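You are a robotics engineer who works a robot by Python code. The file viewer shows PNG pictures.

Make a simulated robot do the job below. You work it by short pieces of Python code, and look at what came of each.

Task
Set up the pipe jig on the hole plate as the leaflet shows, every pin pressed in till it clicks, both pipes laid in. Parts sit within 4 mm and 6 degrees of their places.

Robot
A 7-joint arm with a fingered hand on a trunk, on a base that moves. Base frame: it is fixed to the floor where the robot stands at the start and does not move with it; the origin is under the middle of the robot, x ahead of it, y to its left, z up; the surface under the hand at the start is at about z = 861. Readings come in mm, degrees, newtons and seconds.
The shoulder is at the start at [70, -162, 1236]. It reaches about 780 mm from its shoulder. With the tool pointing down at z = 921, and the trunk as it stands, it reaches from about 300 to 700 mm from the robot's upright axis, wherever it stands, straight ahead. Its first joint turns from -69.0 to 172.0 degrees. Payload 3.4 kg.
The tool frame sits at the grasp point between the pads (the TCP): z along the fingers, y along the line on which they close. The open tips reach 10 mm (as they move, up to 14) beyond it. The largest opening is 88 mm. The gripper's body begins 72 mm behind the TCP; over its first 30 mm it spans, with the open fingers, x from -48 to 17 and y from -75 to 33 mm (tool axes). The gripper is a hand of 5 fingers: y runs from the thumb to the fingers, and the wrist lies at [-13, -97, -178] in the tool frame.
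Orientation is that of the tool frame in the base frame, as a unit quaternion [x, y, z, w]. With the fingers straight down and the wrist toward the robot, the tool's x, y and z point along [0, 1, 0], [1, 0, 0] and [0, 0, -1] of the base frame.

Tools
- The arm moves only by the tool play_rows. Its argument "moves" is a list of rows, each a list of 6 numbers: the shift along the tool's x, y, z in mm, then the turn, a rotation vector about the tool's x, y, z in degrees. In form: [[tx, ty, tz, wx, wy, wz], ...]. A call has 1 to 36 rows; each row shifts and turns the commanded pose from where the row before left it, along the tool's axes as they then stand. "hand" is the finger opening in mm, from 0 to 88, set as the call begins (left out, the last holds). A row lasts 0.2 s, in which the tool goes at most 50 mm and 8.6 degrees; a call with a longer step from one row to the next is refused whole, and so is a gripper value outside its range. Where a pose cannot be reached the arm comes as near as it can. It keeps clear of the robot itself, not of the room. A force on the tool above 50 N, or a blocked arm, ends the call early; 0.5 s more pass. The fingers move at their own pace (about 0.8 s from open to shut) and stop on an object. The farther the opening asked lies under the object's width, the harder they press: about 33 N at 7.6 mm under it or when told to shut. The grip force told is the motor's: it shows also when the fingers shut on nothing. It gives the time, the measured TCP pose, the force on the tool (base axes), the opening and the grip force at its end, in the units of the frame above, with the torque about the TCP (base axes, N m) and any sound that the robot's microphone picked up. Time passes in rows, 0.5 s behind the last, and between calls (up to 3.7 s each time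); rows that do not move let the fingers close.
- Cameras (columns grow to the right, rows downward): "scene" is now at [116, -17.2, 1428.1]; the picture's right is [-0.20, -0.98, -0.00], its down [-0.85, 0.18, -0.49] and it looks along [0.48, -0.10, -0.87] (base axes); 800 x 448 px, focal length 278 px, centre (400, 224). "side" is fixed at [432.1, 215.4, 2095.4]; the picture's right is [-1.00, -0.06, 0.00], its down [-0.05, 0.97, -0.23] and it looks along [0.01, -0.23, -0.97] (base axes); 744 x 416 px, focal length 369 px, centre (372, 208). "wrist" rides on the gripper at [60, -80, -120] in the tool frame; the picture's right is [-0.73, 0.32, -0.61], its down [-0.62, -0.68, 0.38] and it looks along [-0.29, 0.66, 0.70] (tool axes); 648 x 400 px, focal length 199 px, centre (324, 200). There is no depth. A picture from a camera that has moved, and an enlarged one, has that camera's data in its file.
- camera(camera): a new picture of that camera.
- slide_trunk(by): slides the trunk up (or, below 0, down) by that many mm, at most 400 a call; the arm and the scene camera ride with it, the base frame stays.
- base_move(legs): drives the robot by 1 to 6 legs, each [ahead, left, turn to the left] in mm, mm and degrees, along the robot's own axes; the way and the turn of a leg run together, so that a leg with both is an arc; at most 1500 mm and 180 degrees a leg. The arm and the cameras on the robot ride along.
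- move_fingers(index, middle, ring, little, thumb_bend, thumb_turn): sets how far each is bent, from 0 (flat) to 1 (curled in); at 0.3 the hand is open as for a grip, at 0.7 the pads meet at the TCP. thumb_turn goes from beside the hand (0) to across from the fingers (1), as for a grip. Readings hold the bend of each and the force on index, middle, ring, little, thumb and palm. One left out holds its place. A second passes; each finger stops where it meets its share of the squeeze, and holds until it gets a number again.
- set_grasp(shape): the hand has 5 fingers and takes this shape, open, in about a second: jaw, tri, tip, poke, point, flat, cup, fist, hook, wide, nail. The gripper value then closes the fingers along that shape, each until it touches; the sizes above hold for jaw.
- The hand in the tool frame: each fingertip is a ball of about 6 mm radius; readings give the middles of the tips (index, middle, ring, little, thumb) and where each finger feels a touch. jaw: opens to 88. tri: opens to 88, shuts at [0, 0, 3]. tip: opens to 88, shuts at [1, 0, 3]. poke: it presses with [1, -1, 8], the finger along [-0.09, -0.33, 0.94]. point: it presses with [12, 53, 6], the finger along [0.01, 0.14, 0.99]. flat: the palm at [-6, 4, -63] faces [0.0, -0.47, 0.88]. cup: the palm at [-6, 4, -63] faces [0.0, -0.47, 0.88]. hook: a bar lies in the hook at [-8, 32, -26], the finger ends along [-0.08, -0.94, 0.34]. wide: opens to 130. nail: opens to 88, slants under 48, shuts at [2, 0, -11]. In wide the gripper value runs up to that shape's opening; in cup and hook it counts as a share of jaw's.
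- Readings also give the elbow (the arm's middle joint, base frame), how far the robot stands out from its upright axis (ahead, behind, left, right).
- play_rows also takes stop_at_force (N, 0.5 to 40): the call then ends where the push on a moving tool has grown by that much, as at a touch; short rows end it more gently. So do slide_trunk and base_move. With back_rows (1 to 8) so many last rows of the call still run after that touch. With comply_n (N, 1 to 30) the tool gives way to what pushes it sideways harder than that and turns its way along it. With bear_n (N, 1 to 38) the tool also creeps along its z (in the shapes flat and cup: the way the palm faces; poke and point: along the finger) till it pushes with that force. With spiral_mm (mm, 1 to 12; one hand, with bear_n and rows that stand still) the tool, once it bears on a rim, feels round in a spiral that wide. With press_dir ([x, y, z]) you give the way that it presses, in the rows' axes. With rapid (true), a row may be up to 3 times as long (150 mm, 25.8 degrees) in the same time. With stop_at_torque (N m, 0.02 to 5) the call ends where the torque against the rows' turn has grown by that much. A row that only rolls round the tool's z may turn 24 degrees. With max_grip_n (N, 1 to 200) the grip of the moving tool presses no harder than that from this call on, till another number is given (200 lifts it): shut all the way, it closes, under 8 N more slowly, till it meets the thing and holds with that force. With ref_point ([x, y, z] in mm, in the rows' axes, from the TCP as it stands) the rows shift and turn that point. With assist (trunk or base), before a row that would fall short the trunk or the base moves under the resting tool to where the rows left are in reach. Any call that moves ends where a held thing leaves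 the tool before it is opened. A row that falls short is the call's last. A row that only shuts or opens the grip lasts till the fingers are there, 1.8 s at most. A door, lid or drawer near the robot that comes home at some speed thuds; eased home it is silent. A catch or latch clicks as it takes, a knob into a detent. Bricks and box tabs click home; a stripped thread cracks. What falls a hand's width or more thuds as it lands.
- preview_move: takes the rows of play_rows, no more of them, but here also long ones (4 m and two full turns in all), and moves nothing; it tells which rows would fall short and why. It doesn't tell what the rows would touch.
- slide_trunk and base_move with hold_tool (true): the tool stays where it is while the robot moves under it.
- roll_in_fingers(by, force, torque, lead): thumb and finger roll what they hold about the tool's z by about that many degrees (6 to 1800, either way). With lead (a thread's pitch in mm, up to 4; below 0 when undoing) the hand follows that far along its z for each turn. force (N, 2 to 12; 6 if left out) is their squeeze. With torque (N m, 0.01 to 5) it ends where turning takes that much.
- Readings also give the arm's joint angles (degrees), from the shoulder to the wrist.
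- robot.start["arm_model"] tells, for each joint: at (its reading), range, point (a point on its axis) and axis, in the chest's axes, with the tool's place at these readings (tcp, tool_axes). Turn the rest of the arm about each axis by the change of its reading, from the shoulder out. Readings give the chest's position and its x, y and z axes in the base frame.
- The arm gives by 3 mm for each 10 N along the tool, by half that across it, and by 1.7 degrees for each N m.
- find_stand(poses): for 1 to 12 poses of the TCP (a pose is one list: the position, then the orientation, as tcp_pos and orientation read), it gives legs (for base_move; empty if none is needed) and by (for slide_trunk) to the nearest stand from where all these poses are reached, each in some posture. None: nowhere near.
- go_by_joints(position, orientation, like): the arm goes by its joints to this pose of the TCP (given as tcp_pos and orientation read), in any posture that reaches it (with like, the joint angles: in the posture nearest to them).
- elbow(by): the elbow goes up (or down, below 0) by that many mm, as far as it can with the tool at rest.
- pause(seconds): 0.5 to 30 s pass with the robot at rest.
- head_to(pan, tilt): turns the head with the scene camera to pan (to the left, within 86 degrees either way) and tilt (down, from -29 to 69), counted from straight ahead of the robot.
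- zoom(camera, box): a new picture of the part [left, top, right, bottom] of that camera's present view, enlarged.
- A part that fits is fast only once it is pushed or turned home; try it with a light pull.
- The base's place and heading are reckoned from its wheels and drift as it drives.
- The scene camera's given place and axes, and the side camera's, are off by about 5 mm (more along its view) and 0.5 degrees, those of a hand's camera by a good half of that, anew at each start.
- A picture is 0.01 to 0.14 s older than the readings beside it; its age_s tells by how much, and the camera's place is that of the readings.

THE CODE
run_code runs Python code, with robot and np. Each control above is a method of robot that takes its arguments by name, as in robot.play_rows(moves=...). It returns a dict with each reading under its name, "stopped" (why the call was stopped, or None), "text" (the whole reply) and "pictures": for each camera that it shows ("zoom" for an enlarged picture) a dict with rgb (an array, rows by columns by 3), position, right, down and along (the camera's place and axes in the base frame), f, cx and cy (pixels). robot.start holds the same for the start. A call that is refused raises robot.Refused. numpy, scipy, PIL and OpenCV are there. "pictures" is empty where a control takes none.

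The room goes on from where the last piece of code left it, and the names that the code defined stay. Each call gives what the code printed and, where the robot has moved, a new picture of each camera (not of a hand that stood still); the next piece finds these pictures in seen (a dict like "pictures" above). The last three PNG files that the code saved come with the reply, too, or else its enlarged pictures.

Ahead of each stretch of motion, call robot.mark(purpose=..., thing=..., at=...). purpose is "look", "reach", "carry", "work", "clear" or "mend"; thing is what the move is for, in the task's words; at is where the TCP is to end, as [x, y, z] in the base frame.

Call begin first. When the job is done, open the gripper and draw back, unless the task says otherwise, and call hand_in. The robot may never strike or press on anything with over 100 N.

Request:
begin()

```text
The code runs in /workdir/runs/start0.
time: 0.0
tcp_pos: [347.0, -423.4, 1156.6]
orientation: [0.706, 0.708, 0.0, -0.001]
force: [0.8, 0.2, -0.4]
torque: [0.0, -0.01, -0.01]
grip_width: 87.7
finger_force: 0.1
shape: jaw
bend: [0.3, 0.3, 0.3, 0.3, 0.3, 0.97]
finger forces: [0.1, 0.1, 0.0, 0.1, 0.1, 0.0]
fingertips: [[5.2, 49.3, 2.0], [-8.8, 50.4, 2.6], [-23.4, 50.4, 0.3], [-36.7, 48.2, -15.5], [0.1, -49.5, 1.3]]
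joint angles: [-64.5, 74.8, 92.4, 119.0, 88.3, -80.9, 13.9]
elbow: [23.3, -466.0, 1212.5]
trunk travel left (down, up): [-722.0, 217.0]
robot x, y, heading: [-0.1, -2.8, 0.3]
stands out: [412.0, 261.0, 261.0, 526.0]
chest position: [-0.7, -1.6, 1235.8]
chest axes: [[1.0, 0.0, 0.0003], [0.0, 1.0, 0.0025], [-0.0003, -0.0025, 1.0]]
head pan, tilt: [-11.5, 60.5]
at 0 s; pictures: scene, wrist, side
```

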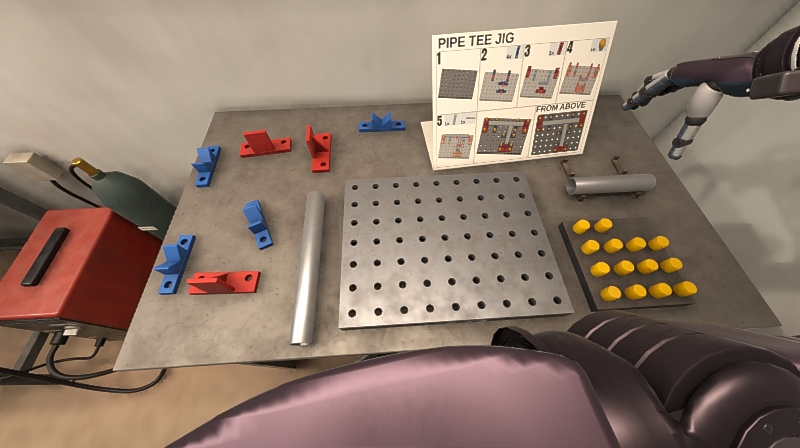

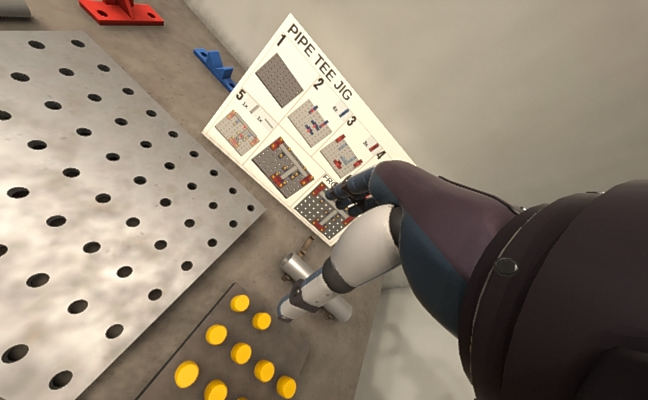

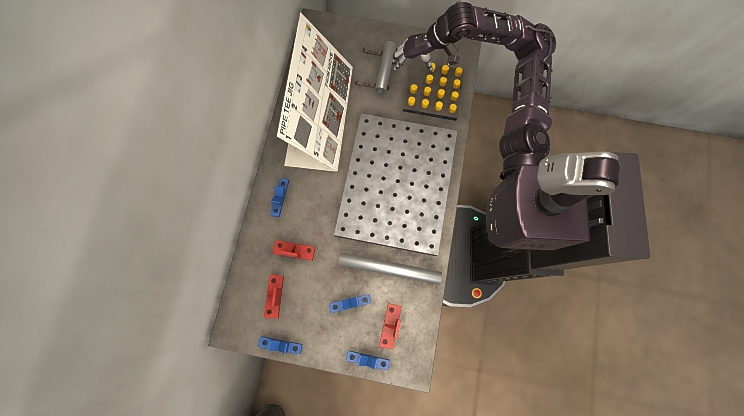

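```python
from PIL import Image
import json
def save(p,name):
    Image.fromarray(p['rgb']).save(name)
def Z(cam,box,name=None):
    r=robot.zoom(camera=cam,box=box)
    p=r['pictures']['zoom']
    if name: save(p,name)
    return p
p=Z('scene',[420,15,630,175],'a.png')
print(p['rgb'].shape,{k:v for k,v in p.items() if k!='rgb'})
p=Z('scene',[470,95,600,168],'b.png')
print(p['rgb'].shape)
p=Z('scene',[470,35,610,110],'c.png')
print({k:(v if k!='pictures' else 0) for k,v in robot.start.items()})
```

```text
(448, 800, 3) {'position': array([ 116. ,  -17.2, 1428.1]), 'right': array([-0.1997, -0.9799, -0.0025]), 'down': array([-0.8529,  0.1751, -0.4918]), 'along': array([ 0.4823, -0.096 , -0.8707]), 'f': 778.2, 'cx': 50.0, 'cy': 585.2, 'age_s': 0.05}
(448, 800, 3)
{'stopped': None, 'text': 'time: 0.0\ntcp_pos: [347.0, -423.4, 1156.6]\norientation: [0.706, 0.708, 0.0, -0.001]\nforce: [0.8, 0.2, -0.4]\ntorque: [0.0, -0.01, -0.01]\ngrip_width: 87.7\nfinger_force: 0.1\nshape: jaw\nbend: [0.3, 0.3, 0.3, 0.3, 0.3, 0.97]\nfinger forces: [0.1, 0.1, 0.0, 0.1, 0.1, 0.0]\nfingertips: [[5.2, 49.3, 2.0], [-8.8, 50.4, 2.6], [-23.4, 50.4, 0.3], [-36.7, 48.2, -15.5], [0.1, -49.5, 1.3]]\njoint angles: [-64.5, 74.8, 92.4, 119.0, 88.3, -80.9, 13.9]\nelbow: [23.3, -466.0, 1212.5]\ntrunk travel left (down, up): [-722.0, 217.0]\nrobot x, y, heading: [-0.1, -2.8, 0.3]\nstands out: [412.0, 261.0, 261.0, 526.0]\nchest position: [-0.7, -1.6, 1235.8]\nchest axes: [[1.0, 0.0, 0.0003], [0.0, 1.0, 0.0025], [-0.0003, -0.0025, 1.0]]\nhead pan, tilt: [-11.5, 60.5]', 'time': 0.0, 'tcp_pos': [347.0, -423.4, 1156.6], 'orientation': [0.706, 0.708, 0.0, -0.001], 'force': [0.8, 0.2, -0.4], 'torque': [0.0, -0.01, -0.01], 'grip_width': 87.7, 'finger_force': 0.1, 'shape': 'jaw', 'bend': [0.3, 0.3, 0.3, 0.3, 0.3, 0.97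], 'finger forces': [0.1, 0.1, 0.0, 0.1, 0.1, 0.0], 'fingertips': [[5.2, 49.3, 2.0], [-8.8, 50.4, 2.6], [-23.4, 50.4, 0.3], [-36.7, 48.2, -15.5], [0.1, -49.5, 1.3]], 'joint angles': [-64.5, 74.8, 92.4, 119.0, 88.3, -80.9, 13.9], 'elbow': [23.3, -466.0, 1212.5], 'trunk travel left (down, up)': [-722.0, 217.0], 'robot x, y, heading': [-0.1, -2.8, 0.3], 'stands out': [412.0, 261.0, 261.0, 526.0], 'chest position': [-0.7, -1.6, 1235.8], 'chest axes': [[1.0, 0.0, 0.0003], [0.0, 1.0, 0.0025], [-0.0003, -0.0025, 1.0]], 'head pan, tilt': [-11.5, 60.5], 'pictures': 0, 'arm_model': {'at': [-64.47, 74.75, 92.36, 119.02, 88.33, -80.94, 13.91], 'range': [[-66.0, 170.0], [-23.0, 147.0], [-147.0, 147.0], [2.0, 144.0], [-164.0, 164.0], [-81.0, 81.0], [-172.0, 172.0]], 'point': [[70.3, -92.0, 0.2], [70.3, -158.6, 0.4], [48.4, -248.0, -9.9], [21.3, -464.2, -20.9], [99.1, -471.9, 20.2], [251.8, -429.4, 100.0], [284.9, -429.5, 56.1]], 'axis': [[0.0, -1.0, 0.0025], [-0.4307, 0.0023, 0.9025], [-0.2373, -0.9651, -0.1108], [-0.4662, 0.0131, 0.8846], [0.8604, 0.2394, 0.4499], [0.1922, -0.97, 0.1485], [0.6017, -0.0031, -0.7987]], 'slides': [False, False, False, False, False, False, False], 'tcp': [348.7, -417.5, -77.9], 'tool_axes': [[-0.0002, 1.0, -0.004], [1.0, 0.0002, -0.0002], [-0.0002, -0.004, -1.0]]}}
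at 0 s; pictures: a.png, b.png, c.png
```

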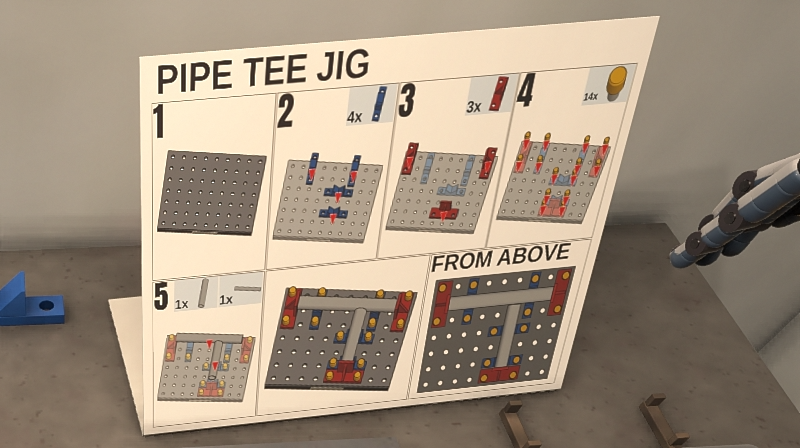

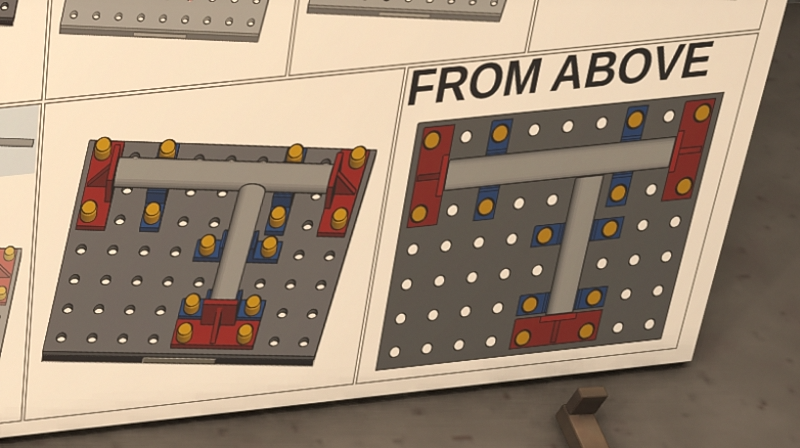

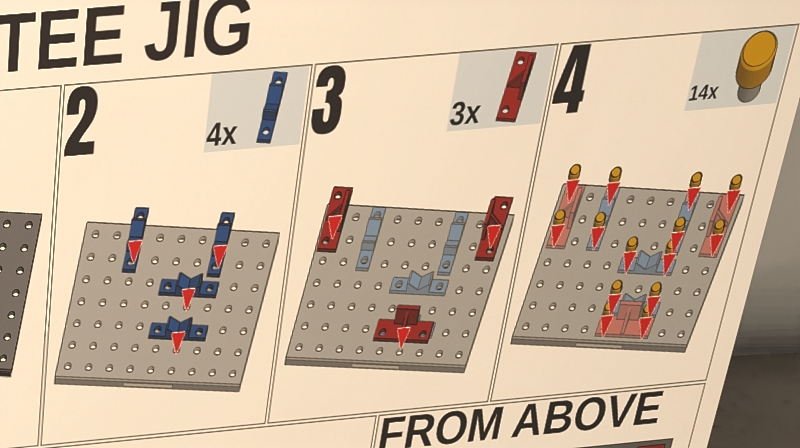

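```python
p=Z('scene',[528,105,592,160],'a.png')
p=Z('scene',[470,110,535,162],'b.png')
p=Z('scene',[432,105,485,165],'c.png')
```

```text
at 0 s; pictures: a.png, b.png, c.png
```

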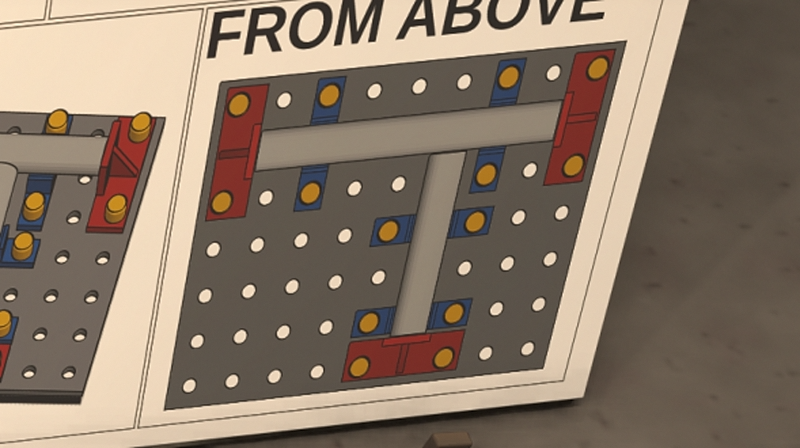

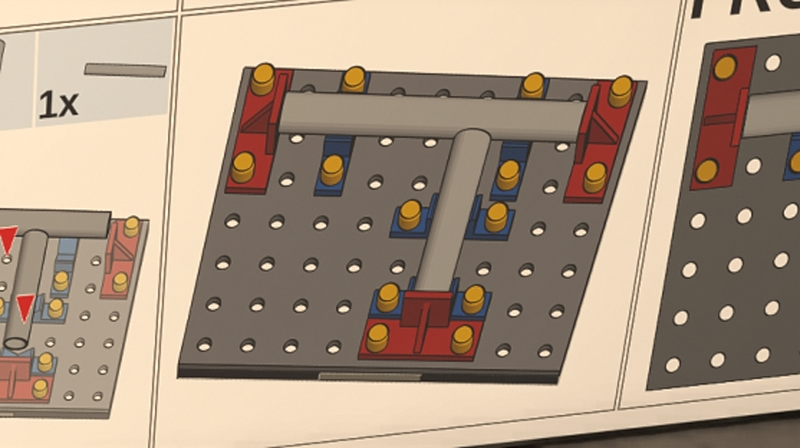

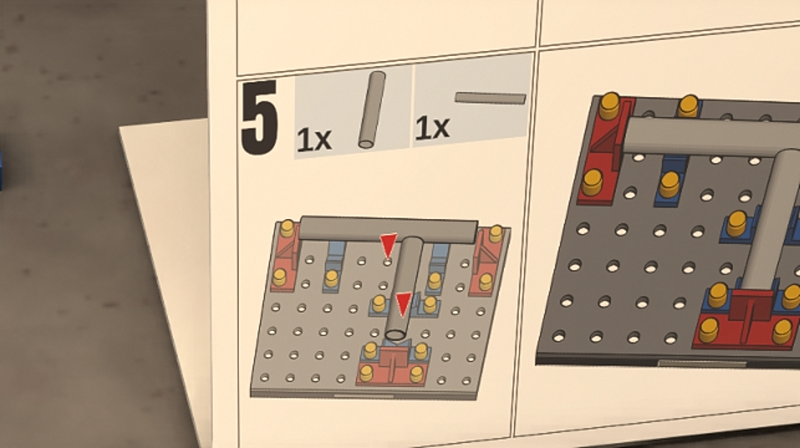

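```python
p=Z('scene',[140,190,340,310],'a.png')
p=Z('scene',[180,100,420,200],'b.png')
p=Z('scene',[540,145,720,320],'c.png')
```

```text
at 0 s; pictures: a.png, b.png, c.png
```

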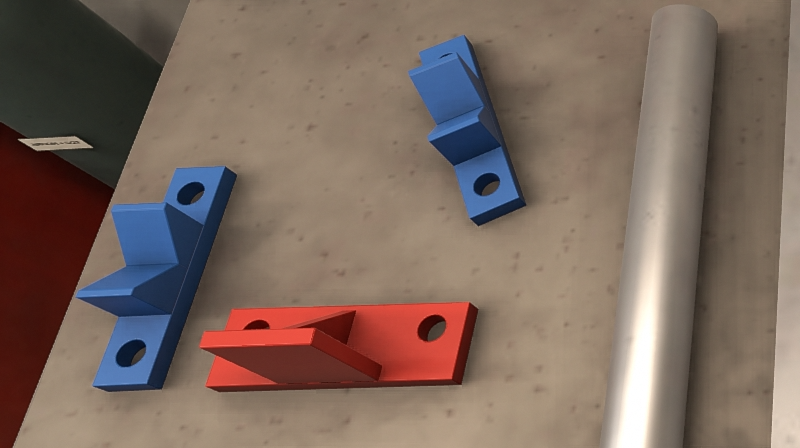

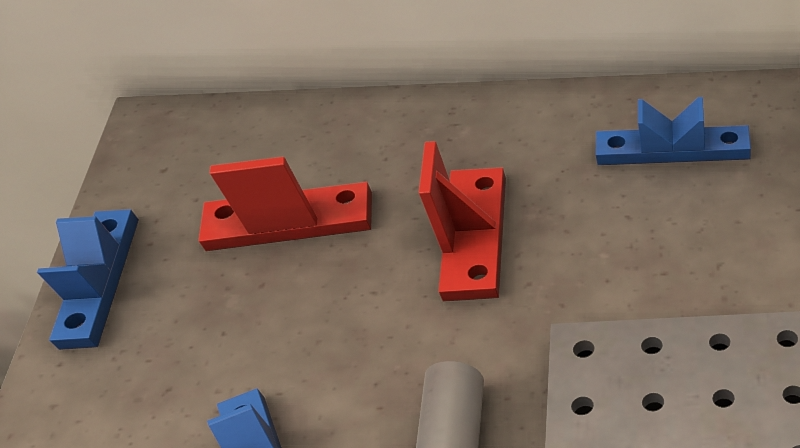

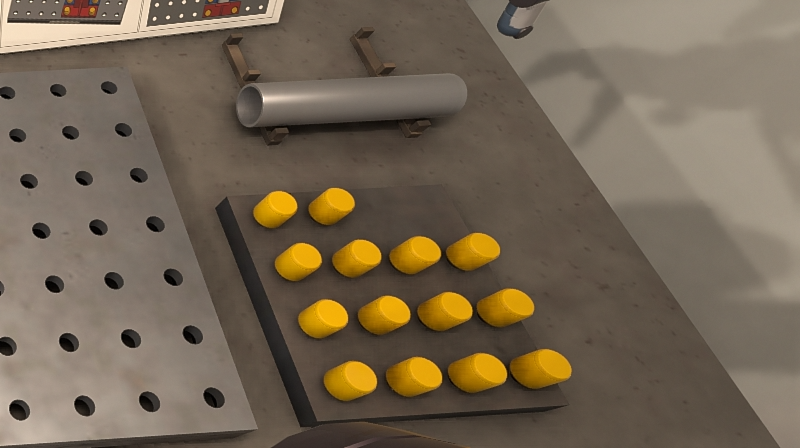

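```python
S={}
S['sc_plate']=Z('scene',[310,165,610,335],'a.png')
S['sd_plate']=Z('side',[270,105,530,260],'b.png')
S['sc_edge']=Z('scene',[390,290,520,345],'c.png')
for k,p in S.items(): print(k,p['rgb'].shape,{k:v for k,v in p.items() if k!='rgb'})
```

```text
sc_plate (448, 800, 3) {'position': array([ 116. ,  -17.2, 1428.1]), 'right': array([-0.1997, -0.9799, -0.0025]), 'down': array([-0.8529,  0.1751, -0.4918]), 'along': array([ 0.4823, -0.096 , -0.8707]), 'f': 732.4, 'cx': 241.9, 'cy': 155.5, 'age_s': 0.05}
sd_plate (416, 744, 3) {'position': array([ 432.1,  215.4, 2095.4]), 'right': array([-0.9985, -0.055 ,  0.    ]), 'down': array([-0.0535,  0.9718, -0.2296]), 'along': array([ 0.0126, -0.2293, -0.9733]), 'f': 989.4, 'cx': 296.9, 'cy': 276.4, 'age_s': 0.047}
sc_edge (448, 800, 3) {'position': array([ 116. ,  -17.2, 1428.1]), 'right': array([-0.1997, -0.9799, -0.0025]), 'down': array([-0.8529,  0.1751, -0.4918]), 'along': array([ 0.4823, -0.096 , -0.8707]), 'f': 1710.3, 'cx': 61.5, 'cy': -351.4, 'age_s': 0.05}
at 0 s; pictures: a.png, b.png, c.png
```

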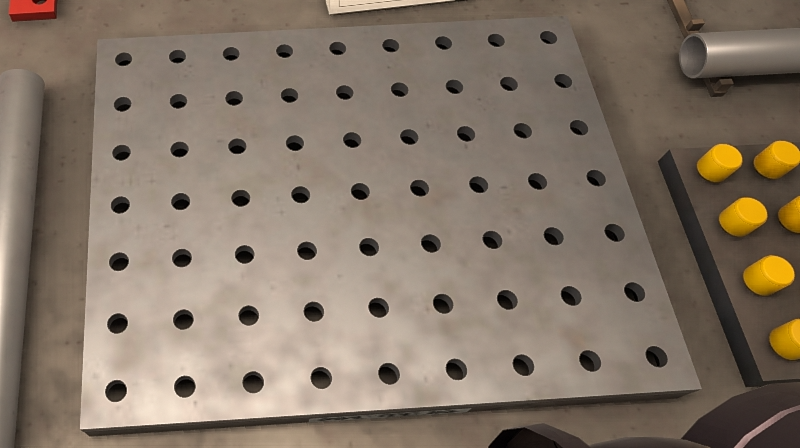

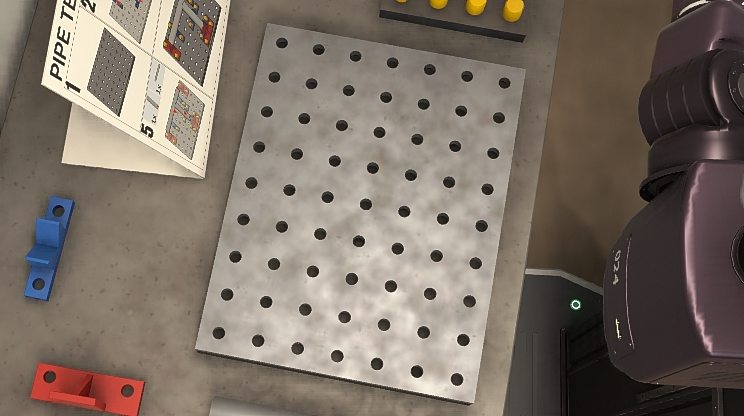

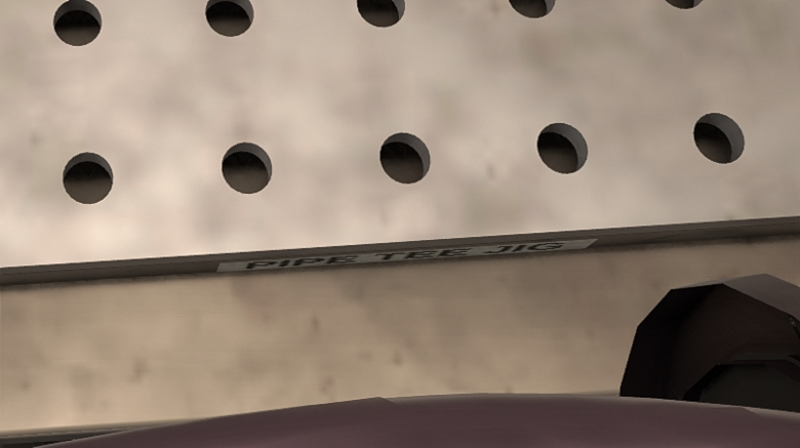

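```python
import cv2
from scipy import ndimage as ndi
from scipy.optimize import least_squares
from scipy.spatial.transform import Rotation as Rot
def ray(p,u,v):
    d=np.array(p['along'])+np.array(p['right'])*(u-p['cx'])/p['f']+np.array(p['down'])*(v-p['cy'])/p['f']
    return np.array(p['position'],float),d/np.linalg.norm(d)
def onz(p,u,v,z):
    o,d=ray(p,u,v); return o+d*(z-o[2])/d[2]
def proj(p,X):
    X=np.atleast_2d(np.array(X,float))-np.array(p['position'])
    zc=X@np.array(p['along'])
    return np.stack([p['cx']+p['f']*(X@np.array(p['right']))/zc,p['cy']+p['f']*(X@np.array(p['down']))/zc],1)
def tri(obs):
    A=np.zeros((3,3));b=np.zeros(3)
    rs=[ray(*o) for o in obs]
    for o,d in rs:
        M=np.eye(3)-np.outer(d,d);A+=M;b+=M@o
    X=np.linalg.solve(A,b)
    return X,[np.linalg.norm(np.cross(X-o,d)) for o,d in rs]
def holes(p,guess,rad):
    g=p['rgb'].astype(float).mean(2)
    out=[]
    for (u,v) in guess:
        u0,v0=int(round(u)),int(round(v))
        w=g[v0-rad:v0+rad+1,u0-rad:u0+rad+1]
        bg=np.median(np.concatenate([w[0],w[-1],w[:,0],w[:,-1]]))
        m=w<bg*0.78
        m=ndi.binary_fill_holes(m)
        l,n=ndi.label(m)
        k=np.argmax(ndi.sum(m,l,range(1,n+1)))+1
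        yy,xx=np.nonzero(l==k)
        out.append((xx.mean()+u0-rad+0.5,yy.mean()+v0-rad+0.5,len(xx)))
    return np.array(out)
grid=np.array([(c,r) for r in range(7) for c in range(9)],float)
def hom(c4):
    H=cv2.getPerspectiveTransform(np.float32([[0,0],[8,0],[0,6],[8,6]]),np.float32(c4))
    return cv2.perspectiveTransform(grid[None].astype(np.float32),H)[0]
hsc=holes(S['sc_plate'],hom([(123,59),(548,37),(116,391),(656,356)]),16)
hsd=holes(S['sd_plate'],hom([(218,333),(281,43),(457,379),(504,83)]),11)
X=np.array([tri([(S['sc_plate'],*a[:2]),(S['sd_plate'],*b[:2])])[0] for a,b in zip(hsc,hsd)])
E=np.array([tri([(S['sc_plate'],*a[:2]),(S['sd_plate'],*b[:2])])[1][0] for a,b in zip(hsc,hsd)])
np.set_printoptions(precision=1,suppress=True,linewidth=160)
print(X[[0,4,8,27,31,35,54,58,62]],E.mean())
A=np.c_[np.ones(63),grid]
co=np.linalg.lstsq(A,X,rcond=None)[0];np.set_printoptions(precision=2);print(co,np.linalg.norm(co[1:],axis=1),np.abs(A@co-X).max(0))
for z in (873,877,881):
  for p,h in ((S['sc_plate'],hsc),(S['sd_plate'],hsd)):
    Y=np.array([onz(p,a[0],a[1],z) for a in h]);co=np.linalg.lstsq(A,Y,rcond=None)[0];print(z,co[:,:2].ravel(),np.linalg.norm(co[1:],axis=1))
```

```text
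[[ 540.4    8.4  882.9]
 [ 513.1 -189.2  882. ]
 [ 485.7 -387.4  881.5]
 [ 392.    29.2  884.2]
 [ 364.5 -168.1  883.7]
 [ 337.3 -366.9  881.3]
 [ 244.2   50.   886.1]
 [ 216.6 -147.   885.4]
 [ 188.8 -346.1  881.4]] 1.3183008216642602
[[540.39   8.61 883.71]
 [ -6.86 -49.49  -0.39]
 [-49.42   6.98   0.37]] [49.97 49.91] [0.32 0.62 1.45]
873 [547.69   9.98  -7.05 -50.19 -50.15   7.05] [50.68 50.64]
873 [541.68   5.74  -6.99 -49.88 -49.86   6.95] [50.37 50.34]
877 [544.58   9.78  -7.   -49.82 -49.79   7.  ] [50.31 50.28]
877 [541.32   6.43  -6.97 -49.72 -49.7    6.93] [50.2  50.18]
881 [541.47   9.58  -6.95 -49.46 -49.43   6.95] [49.95 49.91]
881 [540.96   7.11  -6.95 -49.55 -49.53   6.9 ] [50.04 50.01]
at 0 s; pictures: none, as the robot has not moved
```

```python
S['sd_a']=Z('side',[310,285,434,385],'a.png')
S['sd_b']=Z('side',[230,265,354,365],'b.png')
S['sd_c']=Z('side',[230,170,354,270],'c.png')
for k in ('sd_a','sd_b','sd_c'):
    p=S[k];print(k,p['rgb'].shape,p['f'],p['cx'],p['cy'])
```

```text
sd_a (416, 744, 3) 1533.6 372.0 -320.3
sd_b (416, 744, 3) 1533.6 704.8 -237.1
sd_c (416, 744, 3) 1533.6 704.8 158.1
at 0 s; pictures: a.png, b.png, c.png
```

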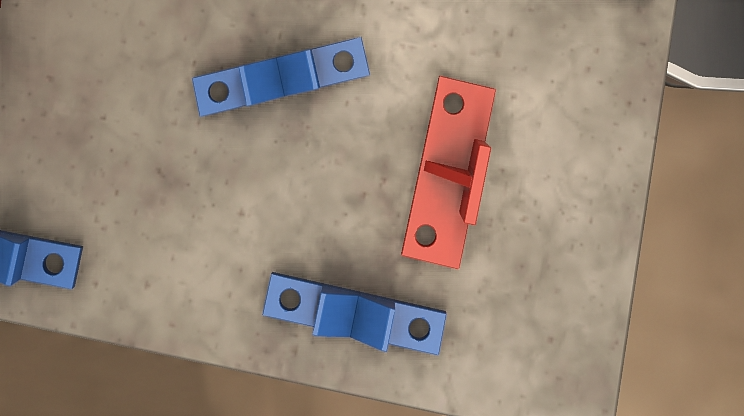

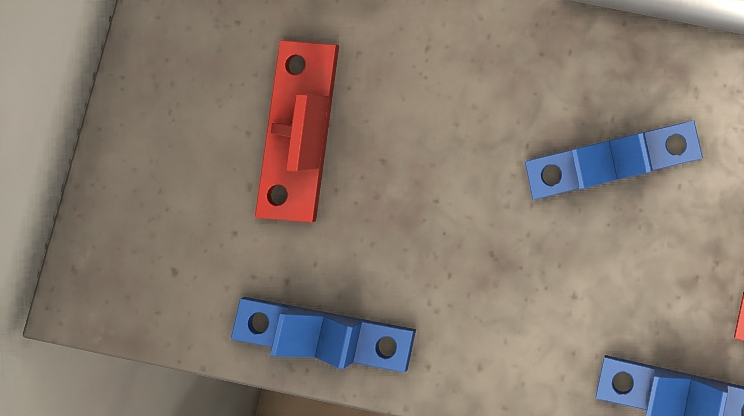

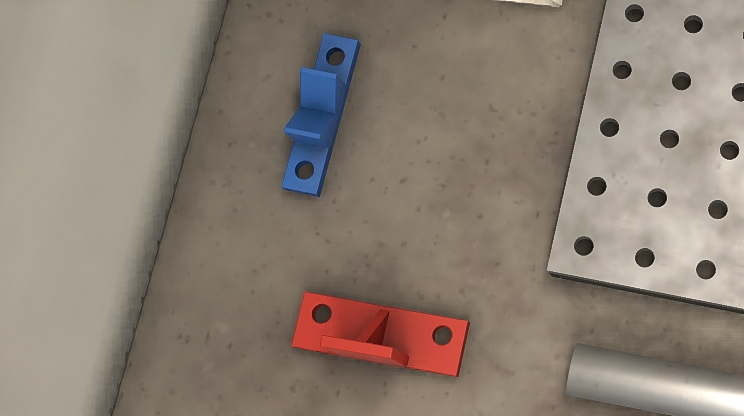

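```python
S['sc_b1']=Z('scene',[135,228,268,302],'a.png')
S['sc_b2']=Z('scene',[230,110,363,184],'b.png')
S['sc_b3']=Z('scene',[320,85,453,159],'c.png')
for k in ('sc_b1','sc_b2','sc_b3'):
    p=S[k];print(k,p['rgb'].shape,p['f'],p['cx'],p['cy'])
```

```text
sc_b1 (448, 800, 3) 1671.8 1594.0 -22.6
sc_b2 (448, 800, 3) 1671.8 1022.6 687.2
sc_b3 (448, 800, 3) 1671.8 481.2 837.5
at 0 s; pictures: a.png, b.png, c.png
```

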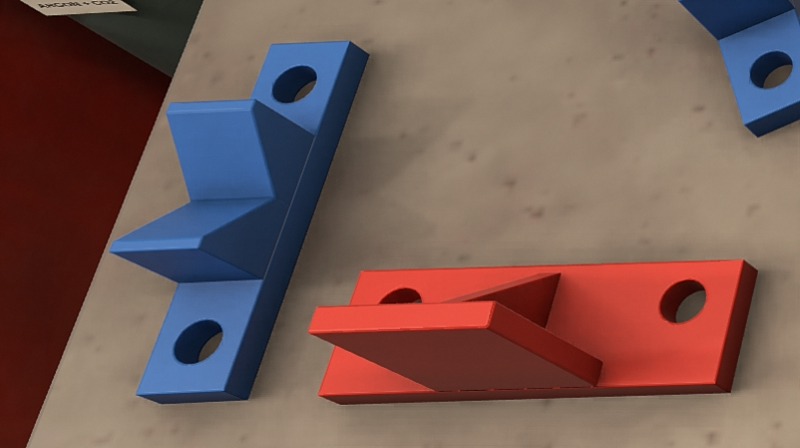

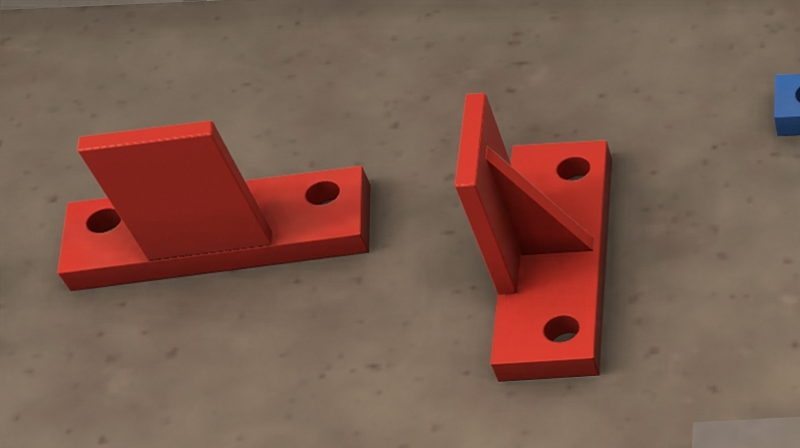

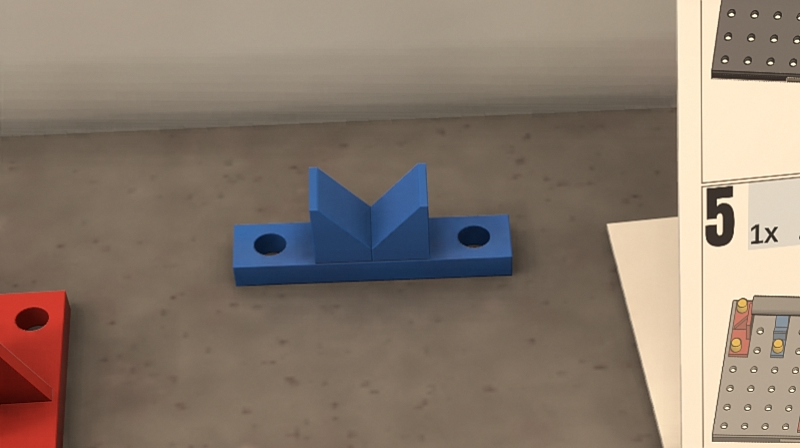

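```python
S['sd_pins']=Z('side',[350,55,474,124],'a.png')
S['sd_long']=Z('side',[328,235,452,304],'b.png')
S['sc_pins']=Z('scene',[555,210,715,315],'c.png')
for k in ('sd_pins','sd_long','sc_pins'):
    p=S[k];print(k,p['rgb'].shape,p['f'],p['cx'],p['cy'])
```

```text
sd_pins (416, 744, 3) 2211.9 132.0 919.0
sd_long (416, 744, 3) 2211.9 264.0 -161.0
sc_pins (448, 800, 3) 1185.8 -602.7 59.7
at 0 s; pictures: a.png, b.png, c.png
```

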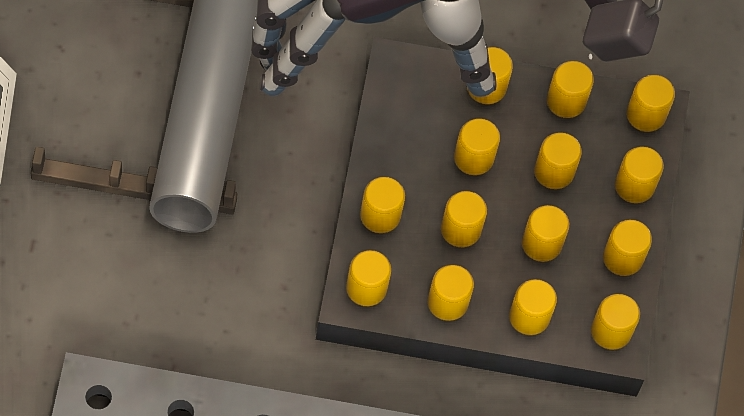

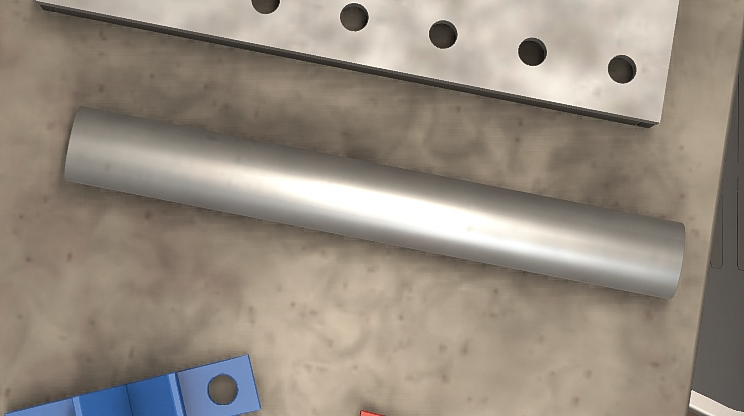

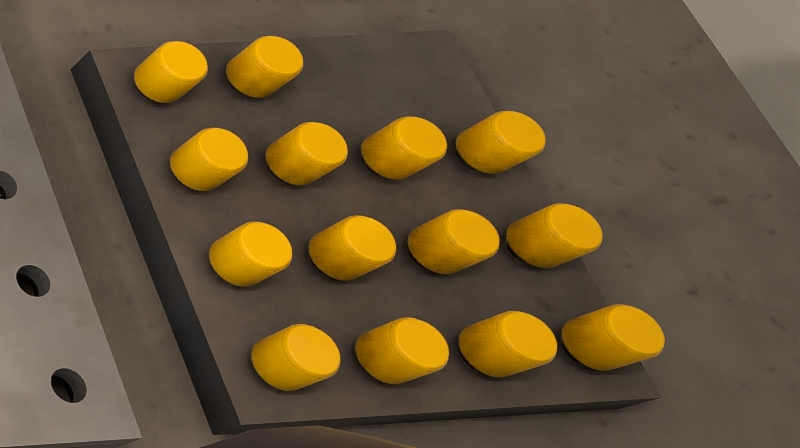

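```python
def corr(p,c):
    q=dict(p);R=np.stack([p['right'],p['down'],p['along']],1).astype(float)
    U,_,Vt=np.linalg.svd(R);R=U@Vt
    q['position']=np.array(p['position'],float)+R@c[:3]
    R2=R@Rot.from_rotvec(np.radians(c[3:6])).as_matrix()
    q['right'],q['down'],q['along']=R2[:,0],R2[:,1],R2[:,2]
    return q
def plate_pts(pl,g=grid,z=None):
    x,y,z0,yaw=pl;a=np.radians(yaw)
    ec=np.array([np.sin(a),-np.cos(a),0]);er=np.array([-np.cos(a),-np.sin(a),0])
    g=np.atleast_2d(g)
    return np.array([x,y,z0 if z is None else z])+50*(g[:,:1]*ec+g[:,1:2]*er)
# extra tie points: (scene pic,u,v),(side pic,u,v)
ties={'B1h1':(('sc_b1',294,84),('sd_a',289.5,299.5)),'B1h2':(('sc_b1',198,342),('sd_a',419,328.5)),
'R1h':(('sc_b1',683,301.5),('sd_a',453,103)),'B2h':(('sc_b1',771,69.5),('sd_a',343,61.5)),
'R2h':(('sc_b2',322,193),('sd_b',295,64)),'R3h1':(('sc_b2',573,168.5),('sd_c',321.5,314)),'R3h2':(('sc_b2',561,329),('sd_c',442,335.5)),
'B4h1':(('sc_b3',269.5,244),('sd_c',304.5,170)),'B4h2':(('sc_b3',473.5,236.5),('sd_c',335.5,56))}
def res(x):
    c1,c2,pl=x[:6],x[6:12],x[12:16]
    P=plate_pts(pl)
    r=[((proj(corr(S['sc_plate'],c1),P)-hsc[:,:2])/0.5).ravel(),((proj(corr(S['sd_plate'],c2),P)-hsd[:,:2])/0.4).ravel()]
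    zs=[]
    for k,(a,b) in ties.items():
        X,e=tri([(corr(S[a[0]],c1),a[1],a[2]),(corr(S[b[0]],c2),b[1],b[2])]);r.append([e[0]/0.2]);zs.append(X[2])
    r.append((np.array(zs)-x[16])/0.5)
    r+= [c1/[4,4,7,.5,.5,.5],c2/[4,4,7,.5,.5,.5],[(pl[2]-881)/2]]
    return np.concatenate(r)
f=least_squares(res,np.r_[np.zeros(12),541,8.5,881,-8,875]);print(f.x,f.cost,len(f.fun))
C={'sc':f.x[:6],'sd':f.x[6:12]};PL=f.x[12:16]
def P_(k): return corr(S[k],C[k[:2]])
def T(a,b): return tri([(P_(a[0]),a[1],a[2]),(P_(b[0]),b[1],b[2])])
for k,(a,b) in ties.items(): print(k,*T(a,b))
print('R1 wall top',T(('sc_b1',496,301),('sd_a',479,141)),T(('sc_b1',489,329),('sd_a',490,145)),T(('sc_b1',309,333),('sd_a',477,224)),T(('sc_b1',317,307),('sd_a',466,222)))
print('R1 base',T(('sc_b1',744,260),('sd_a',440,76)),T(('sc_b1',716,384),('sd_a',495,88)),T(('sc_b1',319,395),('sd_a',458,269)),T(('sc_b1',361,271),('sd_a',402,255)))
print('B1 base',T(('sc_b1',349,41),('sd_a',272,275)),T(('sc_b1',272,44),('sd_a',263,314)),T(('sc_b1',136,394),('sd_a',438,355)),T(('sc_b1',224,391),('sd_a',446,314)))
print('B1 top',T(('sc_b1',255,99),('sd_a',321,292)),T(('sc_b1',168,103),('sd_a',313,333)),T(('sc_b1',110,251),('sd_a',387,351)),T(('sc_b1',200,248),('sd_a',395,308)))
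print('B1 V',T(('sc_b1',274,198),('sd_a',357,295)),T(('sc_b1',190,200),('sd_a',349,336)))
print('pins',T(('sc_pins',183,60),('sd_pins',370,271)),T(('sc_pins',313,348),('sd_pins',617,314)),T(('sc_pins',635,327),('sd_pins',653,94)))
print('tray',T(('sc_pins',90,51),('sd_pins',317,323)),T(('sc_pins',241,424),('sd_pins',644,379)),T(('sc_pins',660,398),('sd_pins',689,92)))
```

```text
[ -0.28  -0.67   0.07   0.05  -0.01   0.02   0.65  -0.2   -1.    -0.13  -0.14   0.05 543.24   9.77 880.83  -8.01 858.91] 6.756662098879081 283
B1h1 [486.48 411.68 858.92] [np.float64(0.013722794961727878), np.float64(0.013722794961637894)]
B1h2 [387.55 426.78 859.13] [np.float64(0.04822321200600001), np.float64(0.048223212005951636)]
R1h [368.85 261.61 858.81] [np.float64(0.18381265856586704), np.float64(0.18381265856601256)]
B2h [456.38 234.8  858.8 ] [np.float64(0.08840388029039906), np.float64(0.08840388029037043)]
R2h [761.37 189.63 858.85] [np.float64(0.2590748033571487), np.float64(0.2590748033571579)]
R3h1 [753.47  73.08 858.7 ] [np.float64(0.20702690757982367), np.float64(0.20702690757983036)]
R3h2 [654.31  85.23 858.56] [np.float64(0.0838919401759386), np.float64(0.0838919401759923)]
B4h1 [780.64 -44.92 859.28] [np.float64(0.059335791362106795), np.float64(0.05933579136202308)]
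B4h2 [ 765.77 -144.05  859.17] [np.float64(0.17633626488634419), np.float64(0.17633626488625692)]
R1 wall top (array([351.54, 285.41, 925.95]), [np.float64(0.9381351226078055), np.float64(0.9381351226077157)]) (array([343.37, 287.78, 924.03]), [np.float64(0.772978484552799), np.float64(0.7729784845529171)]) (array([351.71, 342.18, 925.6 ]), [np.float64(0.4222276227292197), np.float64(0.4222276227292082)]) (array([359.82, 341.14, 925.77]), [np.float64(0.5492849619834456), np.float64(0.5492849619835021)])
R1 base (array([380.13, 241.53, 858.73]), [np.float64(0.22730537062626083), np.float64(0.22730537062619866)]) (array([336.45, 248.69, 858.29]), [np.float64(0.36992263273653775), np.float64(0.3699226327365378)]) (array([359.92, 383.08, 857.85]), [np.float64(0.016450145963154014), np.float64(0.016450145963047117)]) (array([403.15, 375.05, 859.26]), [np.float64(0.18348271379962194), np.float64(0.18348271379948014)])
B1 base (array([501.28, 394.6 , 858.87]), [np.float64(0.5334361765259612), np.float64(0.5334361765261492)]) (array([505.88, 422.88, 859.2 ]), [np.float64(0.17374383122911122), np.float64(0.17374383122913767)]) (array([372.53, 444.56, 858.58]), [np.float64(0.1347034801665406), np.float64(0.13470348016642975)]) (array([367.77, 415.48, 858.02]), [np.float64(0.15850348911981785), np.float64(0.1585034891196477)])
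B1 top (array([462.18, 400.12, 891.  ]), [np.float64(0.02571742907574684), np.float64(0.025717429075852716)]) (array([465.99, 428.64, 892.52]), [np.float64(0.3243593768948536), np.float64(0.32435937689497923)]) (array([411.59, 437.76, 891.18]), [np.float64(0.27847054910105157), np.float64(0.27847054910098856)]) (array([407.04, 408.23, 890.67]), [np.float64(0.010999132624468924), np.float64(0.010999132624514931)])
B1 V (array([435.28, 404.85, 866.29]), [np.float64(0.4262290528815782), np.float64(0.42622905288156865)]) (array([439.75, 433.61, 867.48]), [np.float64(0.2328107787284556), np.float64(0.23281077872864753)])
pins (array([ 329.44, -468.28,  899.15]), [np.float64(0.6822045915961398), np.float64(0.6822045915961067)]) (array([ 181.94, -448.31,  898.81]), [np.float64(0.9092030954569611), np.float64(0.909203095456809)]) (array([ 161.23, -595.1 ,  900.45]), [np.float64(0.6425341871827579), np.float64(0.642534187182943)])
tray (array([ 357.99, -450.2 ,  866.06]), [np.float64(0.37271169176477525), np.float64(0.3727116917646036)]) (array([ 159.79, -421.96,  868.03]), [np.float64(0.2573918259477639), np.float64(0.2573918259479068)]) (array([ 131.73, -619.72,  867.28]), [np.float64(0.12220771811984509), np.float64(0.12220771812002396)])
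at 0 s; pictures: none, as the robot has not moved
```

```python
def zof(k,XY,u,v):
    o,d=ray(P_(k),u,v);t=np.dot(np.array(XY[:2])-o[:2],d[:2])/np.dot(d[:2],d[:2]);return o+t*d
X=onz(P_('sc_b1'),349,41,858.9);print(X,zof('sc_b1',X,369,53))
X=onz(P_('sc_b1'),744,260,858.9);print(X,zof('sc_b1',X,758,271))
X=onz(P_('sc_b2'),361,236,858.9);print(X,zof('sc_b2',X,369,252))
X=onz(P_('sc_b3'),512,257,858.9);print(X,zof('sc_b3',X,512,275))
X=onz(P_('sc_pins'),90,51,867);print(X,zof('sc_pins',X,71,69))
print('plate corners',[onz(P_('sc_plate'),u,v,880.8) for u,v in [(97,39),(568,17),(80,429),(700,389)]])
S['sd_pc']=Z('side',[400,225,462,260],'a.png')
S['sc_pc']=Z('scene',[280,300,380,356],'b.png')
S['sc_rack']=Z('scene',[550,145,683,219],'c.png')
```

```text
[501.6  394.17 858.9 ] [502.04 393.75 847.7 ]
[380.2  241.27 858.9 ] [380.17 241.3  847.4 ]
[729.46 172.07 858.9 ] [729.51 171.93 848.53]
[ 748.07 -159.45  858.9 ] [ 748.04 -159.59  847.74]
[ 357.52 -449.91  867.  ] [ 357.77 -449.78  846.42]
plate corners [array([572.09,  31.4 , 880.8 ]), array([ 507.26, -414.72,  880.8 ]), array([225.25,  79.69, 880.8 ]), array([ 162.58, -364.43,  880.8 ])]
at 0 s; pictures: a.png, b.png, c.png
```

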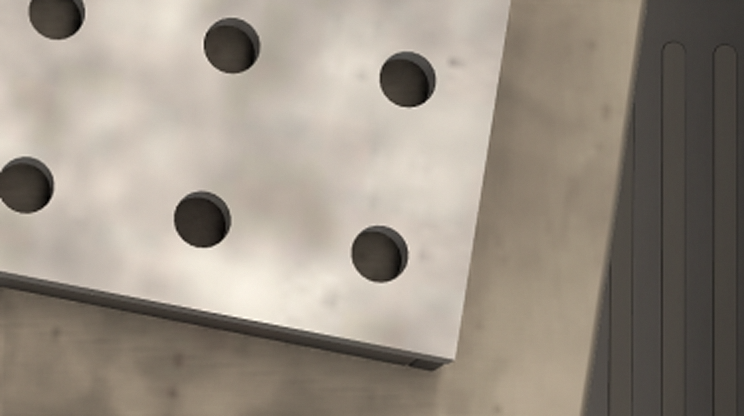

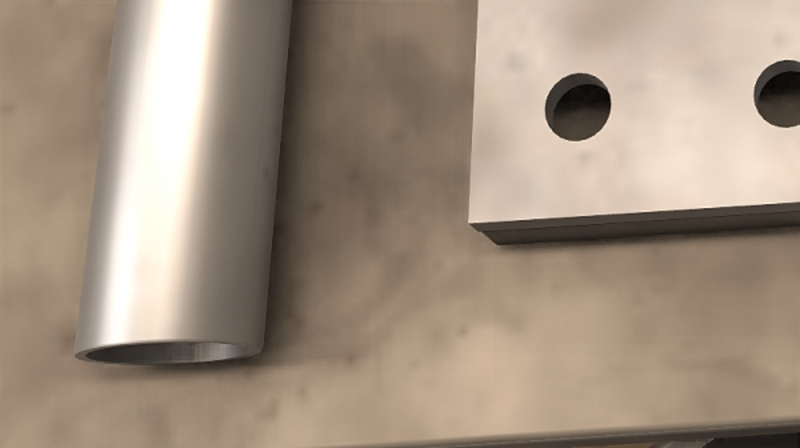

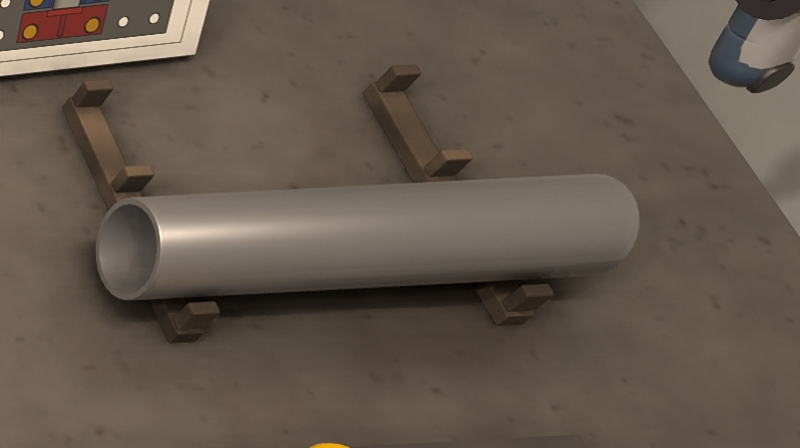

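```python
S['sc0']=robot.camera(camera='scene')['pictures']['scene'];S['sd0']=robot.camera(camera='side')['pictures']['side']
print('table',[onz(P_('sc0'),u,v,847) for u,v in [(112,370),(215,112),(780,325),(617,95)]],[onz(P_('sd0'),u,v,847) for u,v in [(429,392),(208,345),(304,9)]])
print('leaflet',[onz(P_('sc0'),u,v,847) for u,v in [(433,169),(586,158),(421,122)]],T(('sc0',432,35),('sd0',280,139)),T(('sc0',617,21),('sd0',302,13)))
print('gusset top',T(('sc_b2',487,148),('sd_c',362,341)),'foot',T(('sc_b2',591,249),('sd_c',389,311)))
print('R3 wall top',T(('sc_b2',466,95),('sd_c',321,348)),T(('sc_b2',485,94),('sd_c',323,337)),T(('sc_b2',456,186),('sd_c',391,358)),T(('sc_b2',475,185),('sd_c',392,347)))
print('long',[onz(P_('sd_long'),u,v,868) for u,v in [(80,106),(65,180),(685,224),(671,299)]])
print('short',T(('sc_rack',129,249),('sd_pins',184,213)))
S['sd_short']=Z('side',[325,30,449,99],'a.png')
S['sc_pin']=Z('scene',[588,34,612,58],'b.png')
S['sd_rob']=Z('side',[400,0,744,330],'c.png')
am=robot.start['arm_model']
AT=np.array(am['at']);RG=np.array(am['range']);PT=np.array(am['point']);AX=np.array(am['axis']);AX/=np.linalg.norm(AX,axis=1)[:,None]
TCP0=np.array(am['tcp']);TA0=np.array(am['tool_axes']).T
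def fk(q,full=False):
    R=np.eye(3);t=np.zeros(3);ps=[];axs=[]
    for i in range(7):
        ps.append(R@PT[i]+t);axs.append(R@AX[i])
        Ri=Rot.from_rotvec(AX[i]*np.radians(q[i]-AT[i])).as_matrix()
        t=R@(PT[i]-Ri@PT[i])+t;R=R@Ri
    if full: return R@TCP0+t,R@TA0,np.array(ps),np.array(axs)
    return R@TCP0+t,R@TA0
print(fk(np.zeros(7),True))
```

```text
table [array([241.78, 505.25, 847.  ]), array([949.56, 404.46, 847.  ]), array([  61.46, -774.34,  847.  ]), array([ 769.15, -867.88,  847.  ])] [array([241.05, 502.61, 847.  ]), array([951.03, 403.11, 847.  ]), array([ 765.74, -874.24,  847.  ])]
leaflet [array([ 588.92, -202.77,  847.  ]), array([ 541.38, -627.74,  847.  ]), array([ 774.83, -214.57,  847.  ])] (array([ 719.97, -204.28, 1116.58]), [np.float64(3.2162339728131513), np.float64(3.216233972813219)]) (array([ 699.53, -625.36, 1113.87]), [np.float64(1.0262505996268587), np.float64(1.0262505996271523)])
gusset top (array([704.24,  98.84, 920.28]), [np.float64(0.5188401588673922), np.float64(0.5188401588674678)]) foot (array([698.72,  68.12, 859.92]), [np.float64(0.09880303666474542), np.float64(0.09880303666468909)])
R3 wall top (array([734.23, 105.84, 924.05]), [np.float64(0.9379055190610743), np.float64(0.937905519061046)]) (array([733.61,  97.58, 923.79]), [np.float64(0.7132510859515587), np.float64(0.7132510859517072)]) (array([679.71, 111.28, 924.41]), [np.float64(0.15355578433099396), np.float64(0.15355578433105851)]) (array([679.78, 103.26, 923.63]), [np.float64(0.30013310889182143), np.float64(0.3001331088917789)])
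long [array([543.91,  86.57, 868.  ]), array([549.17, 127.61, 868.  ]), array([208.18, 132.93, 868.  ]), array([215.32, 173.62, 868.  ])]
short (array([ 442.67, -513.31,  876.81]), [np.float64(0.05701011327061298), np.float64(0.057010113270470474)])
(array([  40.4 , -148.15, -769.97]), array([[ 0. ,  0.8, -0.6],
       [ 1. , -0. , -0. ],
       [-0. , -0.6, -0.8]]), array([[  70.3 ,  -92.  ,    0.2 ],
       [  70.27, -158.6 ,    0.38],
       [  70.31, -158.9 ,  -92.24],
       [  98.71, -159.54, -308.55],
       [  70.14, -159.75, -392.12],
       [  70.04, -160.2 , -569.58],
       [  70.06, -160.28, -624.56]]), array([[ 0., -1.,  0.],
       [-1.,  0.,  0.],
       [-0., -0., -1.],
       [-0., -1.,  0.],
       [-0., -0., -1.],
       [-0., -1.,  0.],
       [-0., -0., -1.]]))
at 0 s; pictures: a.png, b.png, c.png
```

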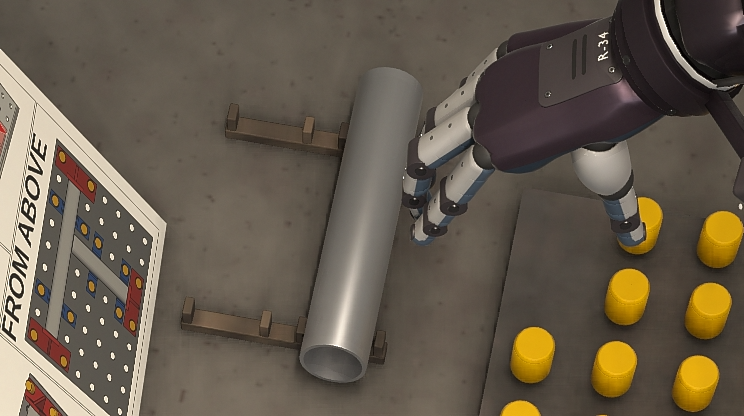

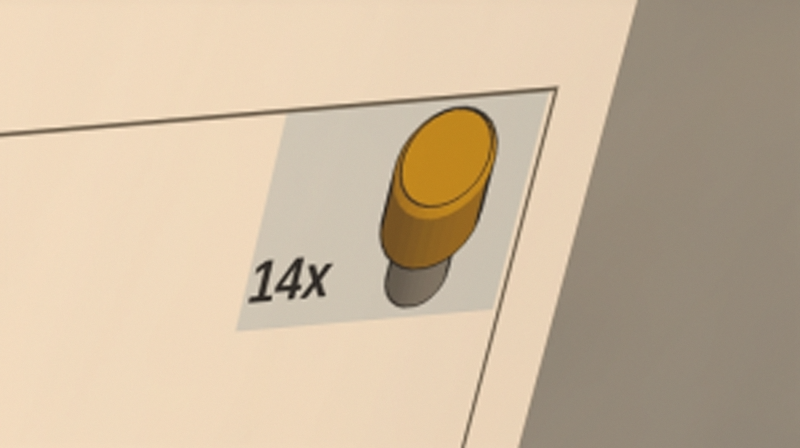

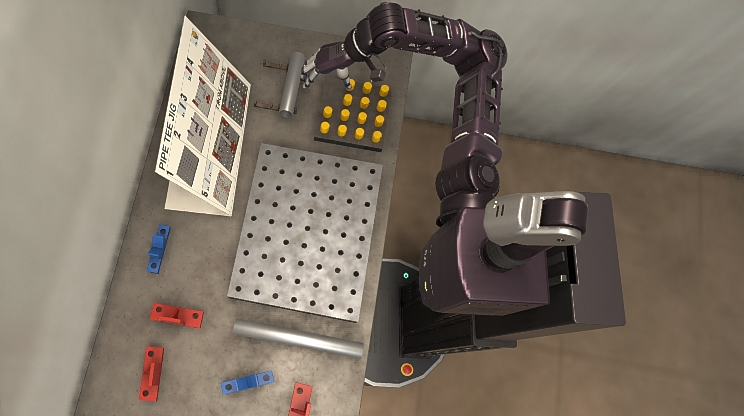

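```python
p=Z('side',[420,140,680,320]);p=corr(p,C['sd'])
im=np.clip((p['rgb']/255.)**0.55*255,0,255).astype(np.uint8).copy()
for z in (0,300,847,1236):
    for X in ([0,0,z],[100,0,z],[0,100,z]):
        u,v=proj(p,X)[0];cv2.circle(im,(int(u),int(v)),3,(255,0,0) if X[0]==0 and X[1]==0 else (0,255,0),-1)
    u,v=proj(p,[0,0,z])[0];cv2.putText(im,str(z),(int(u)+4,int(v)),0,0.4,(255,255,0))
Image.fromarray(im).resize((1488,832)).save('a.png');S['sd_col']=p
p=Z('scene',[0,230,400,448]);Image.fromarray(np.clip((p['rgb']/255.)**0.7*255,0,255).astype(np.uint8)).save('b.png')
p=Z('wrist',[200,130,460,330],'c.png')
```

```text
at 0 s; pictures: a.png, b.png, c.png
```

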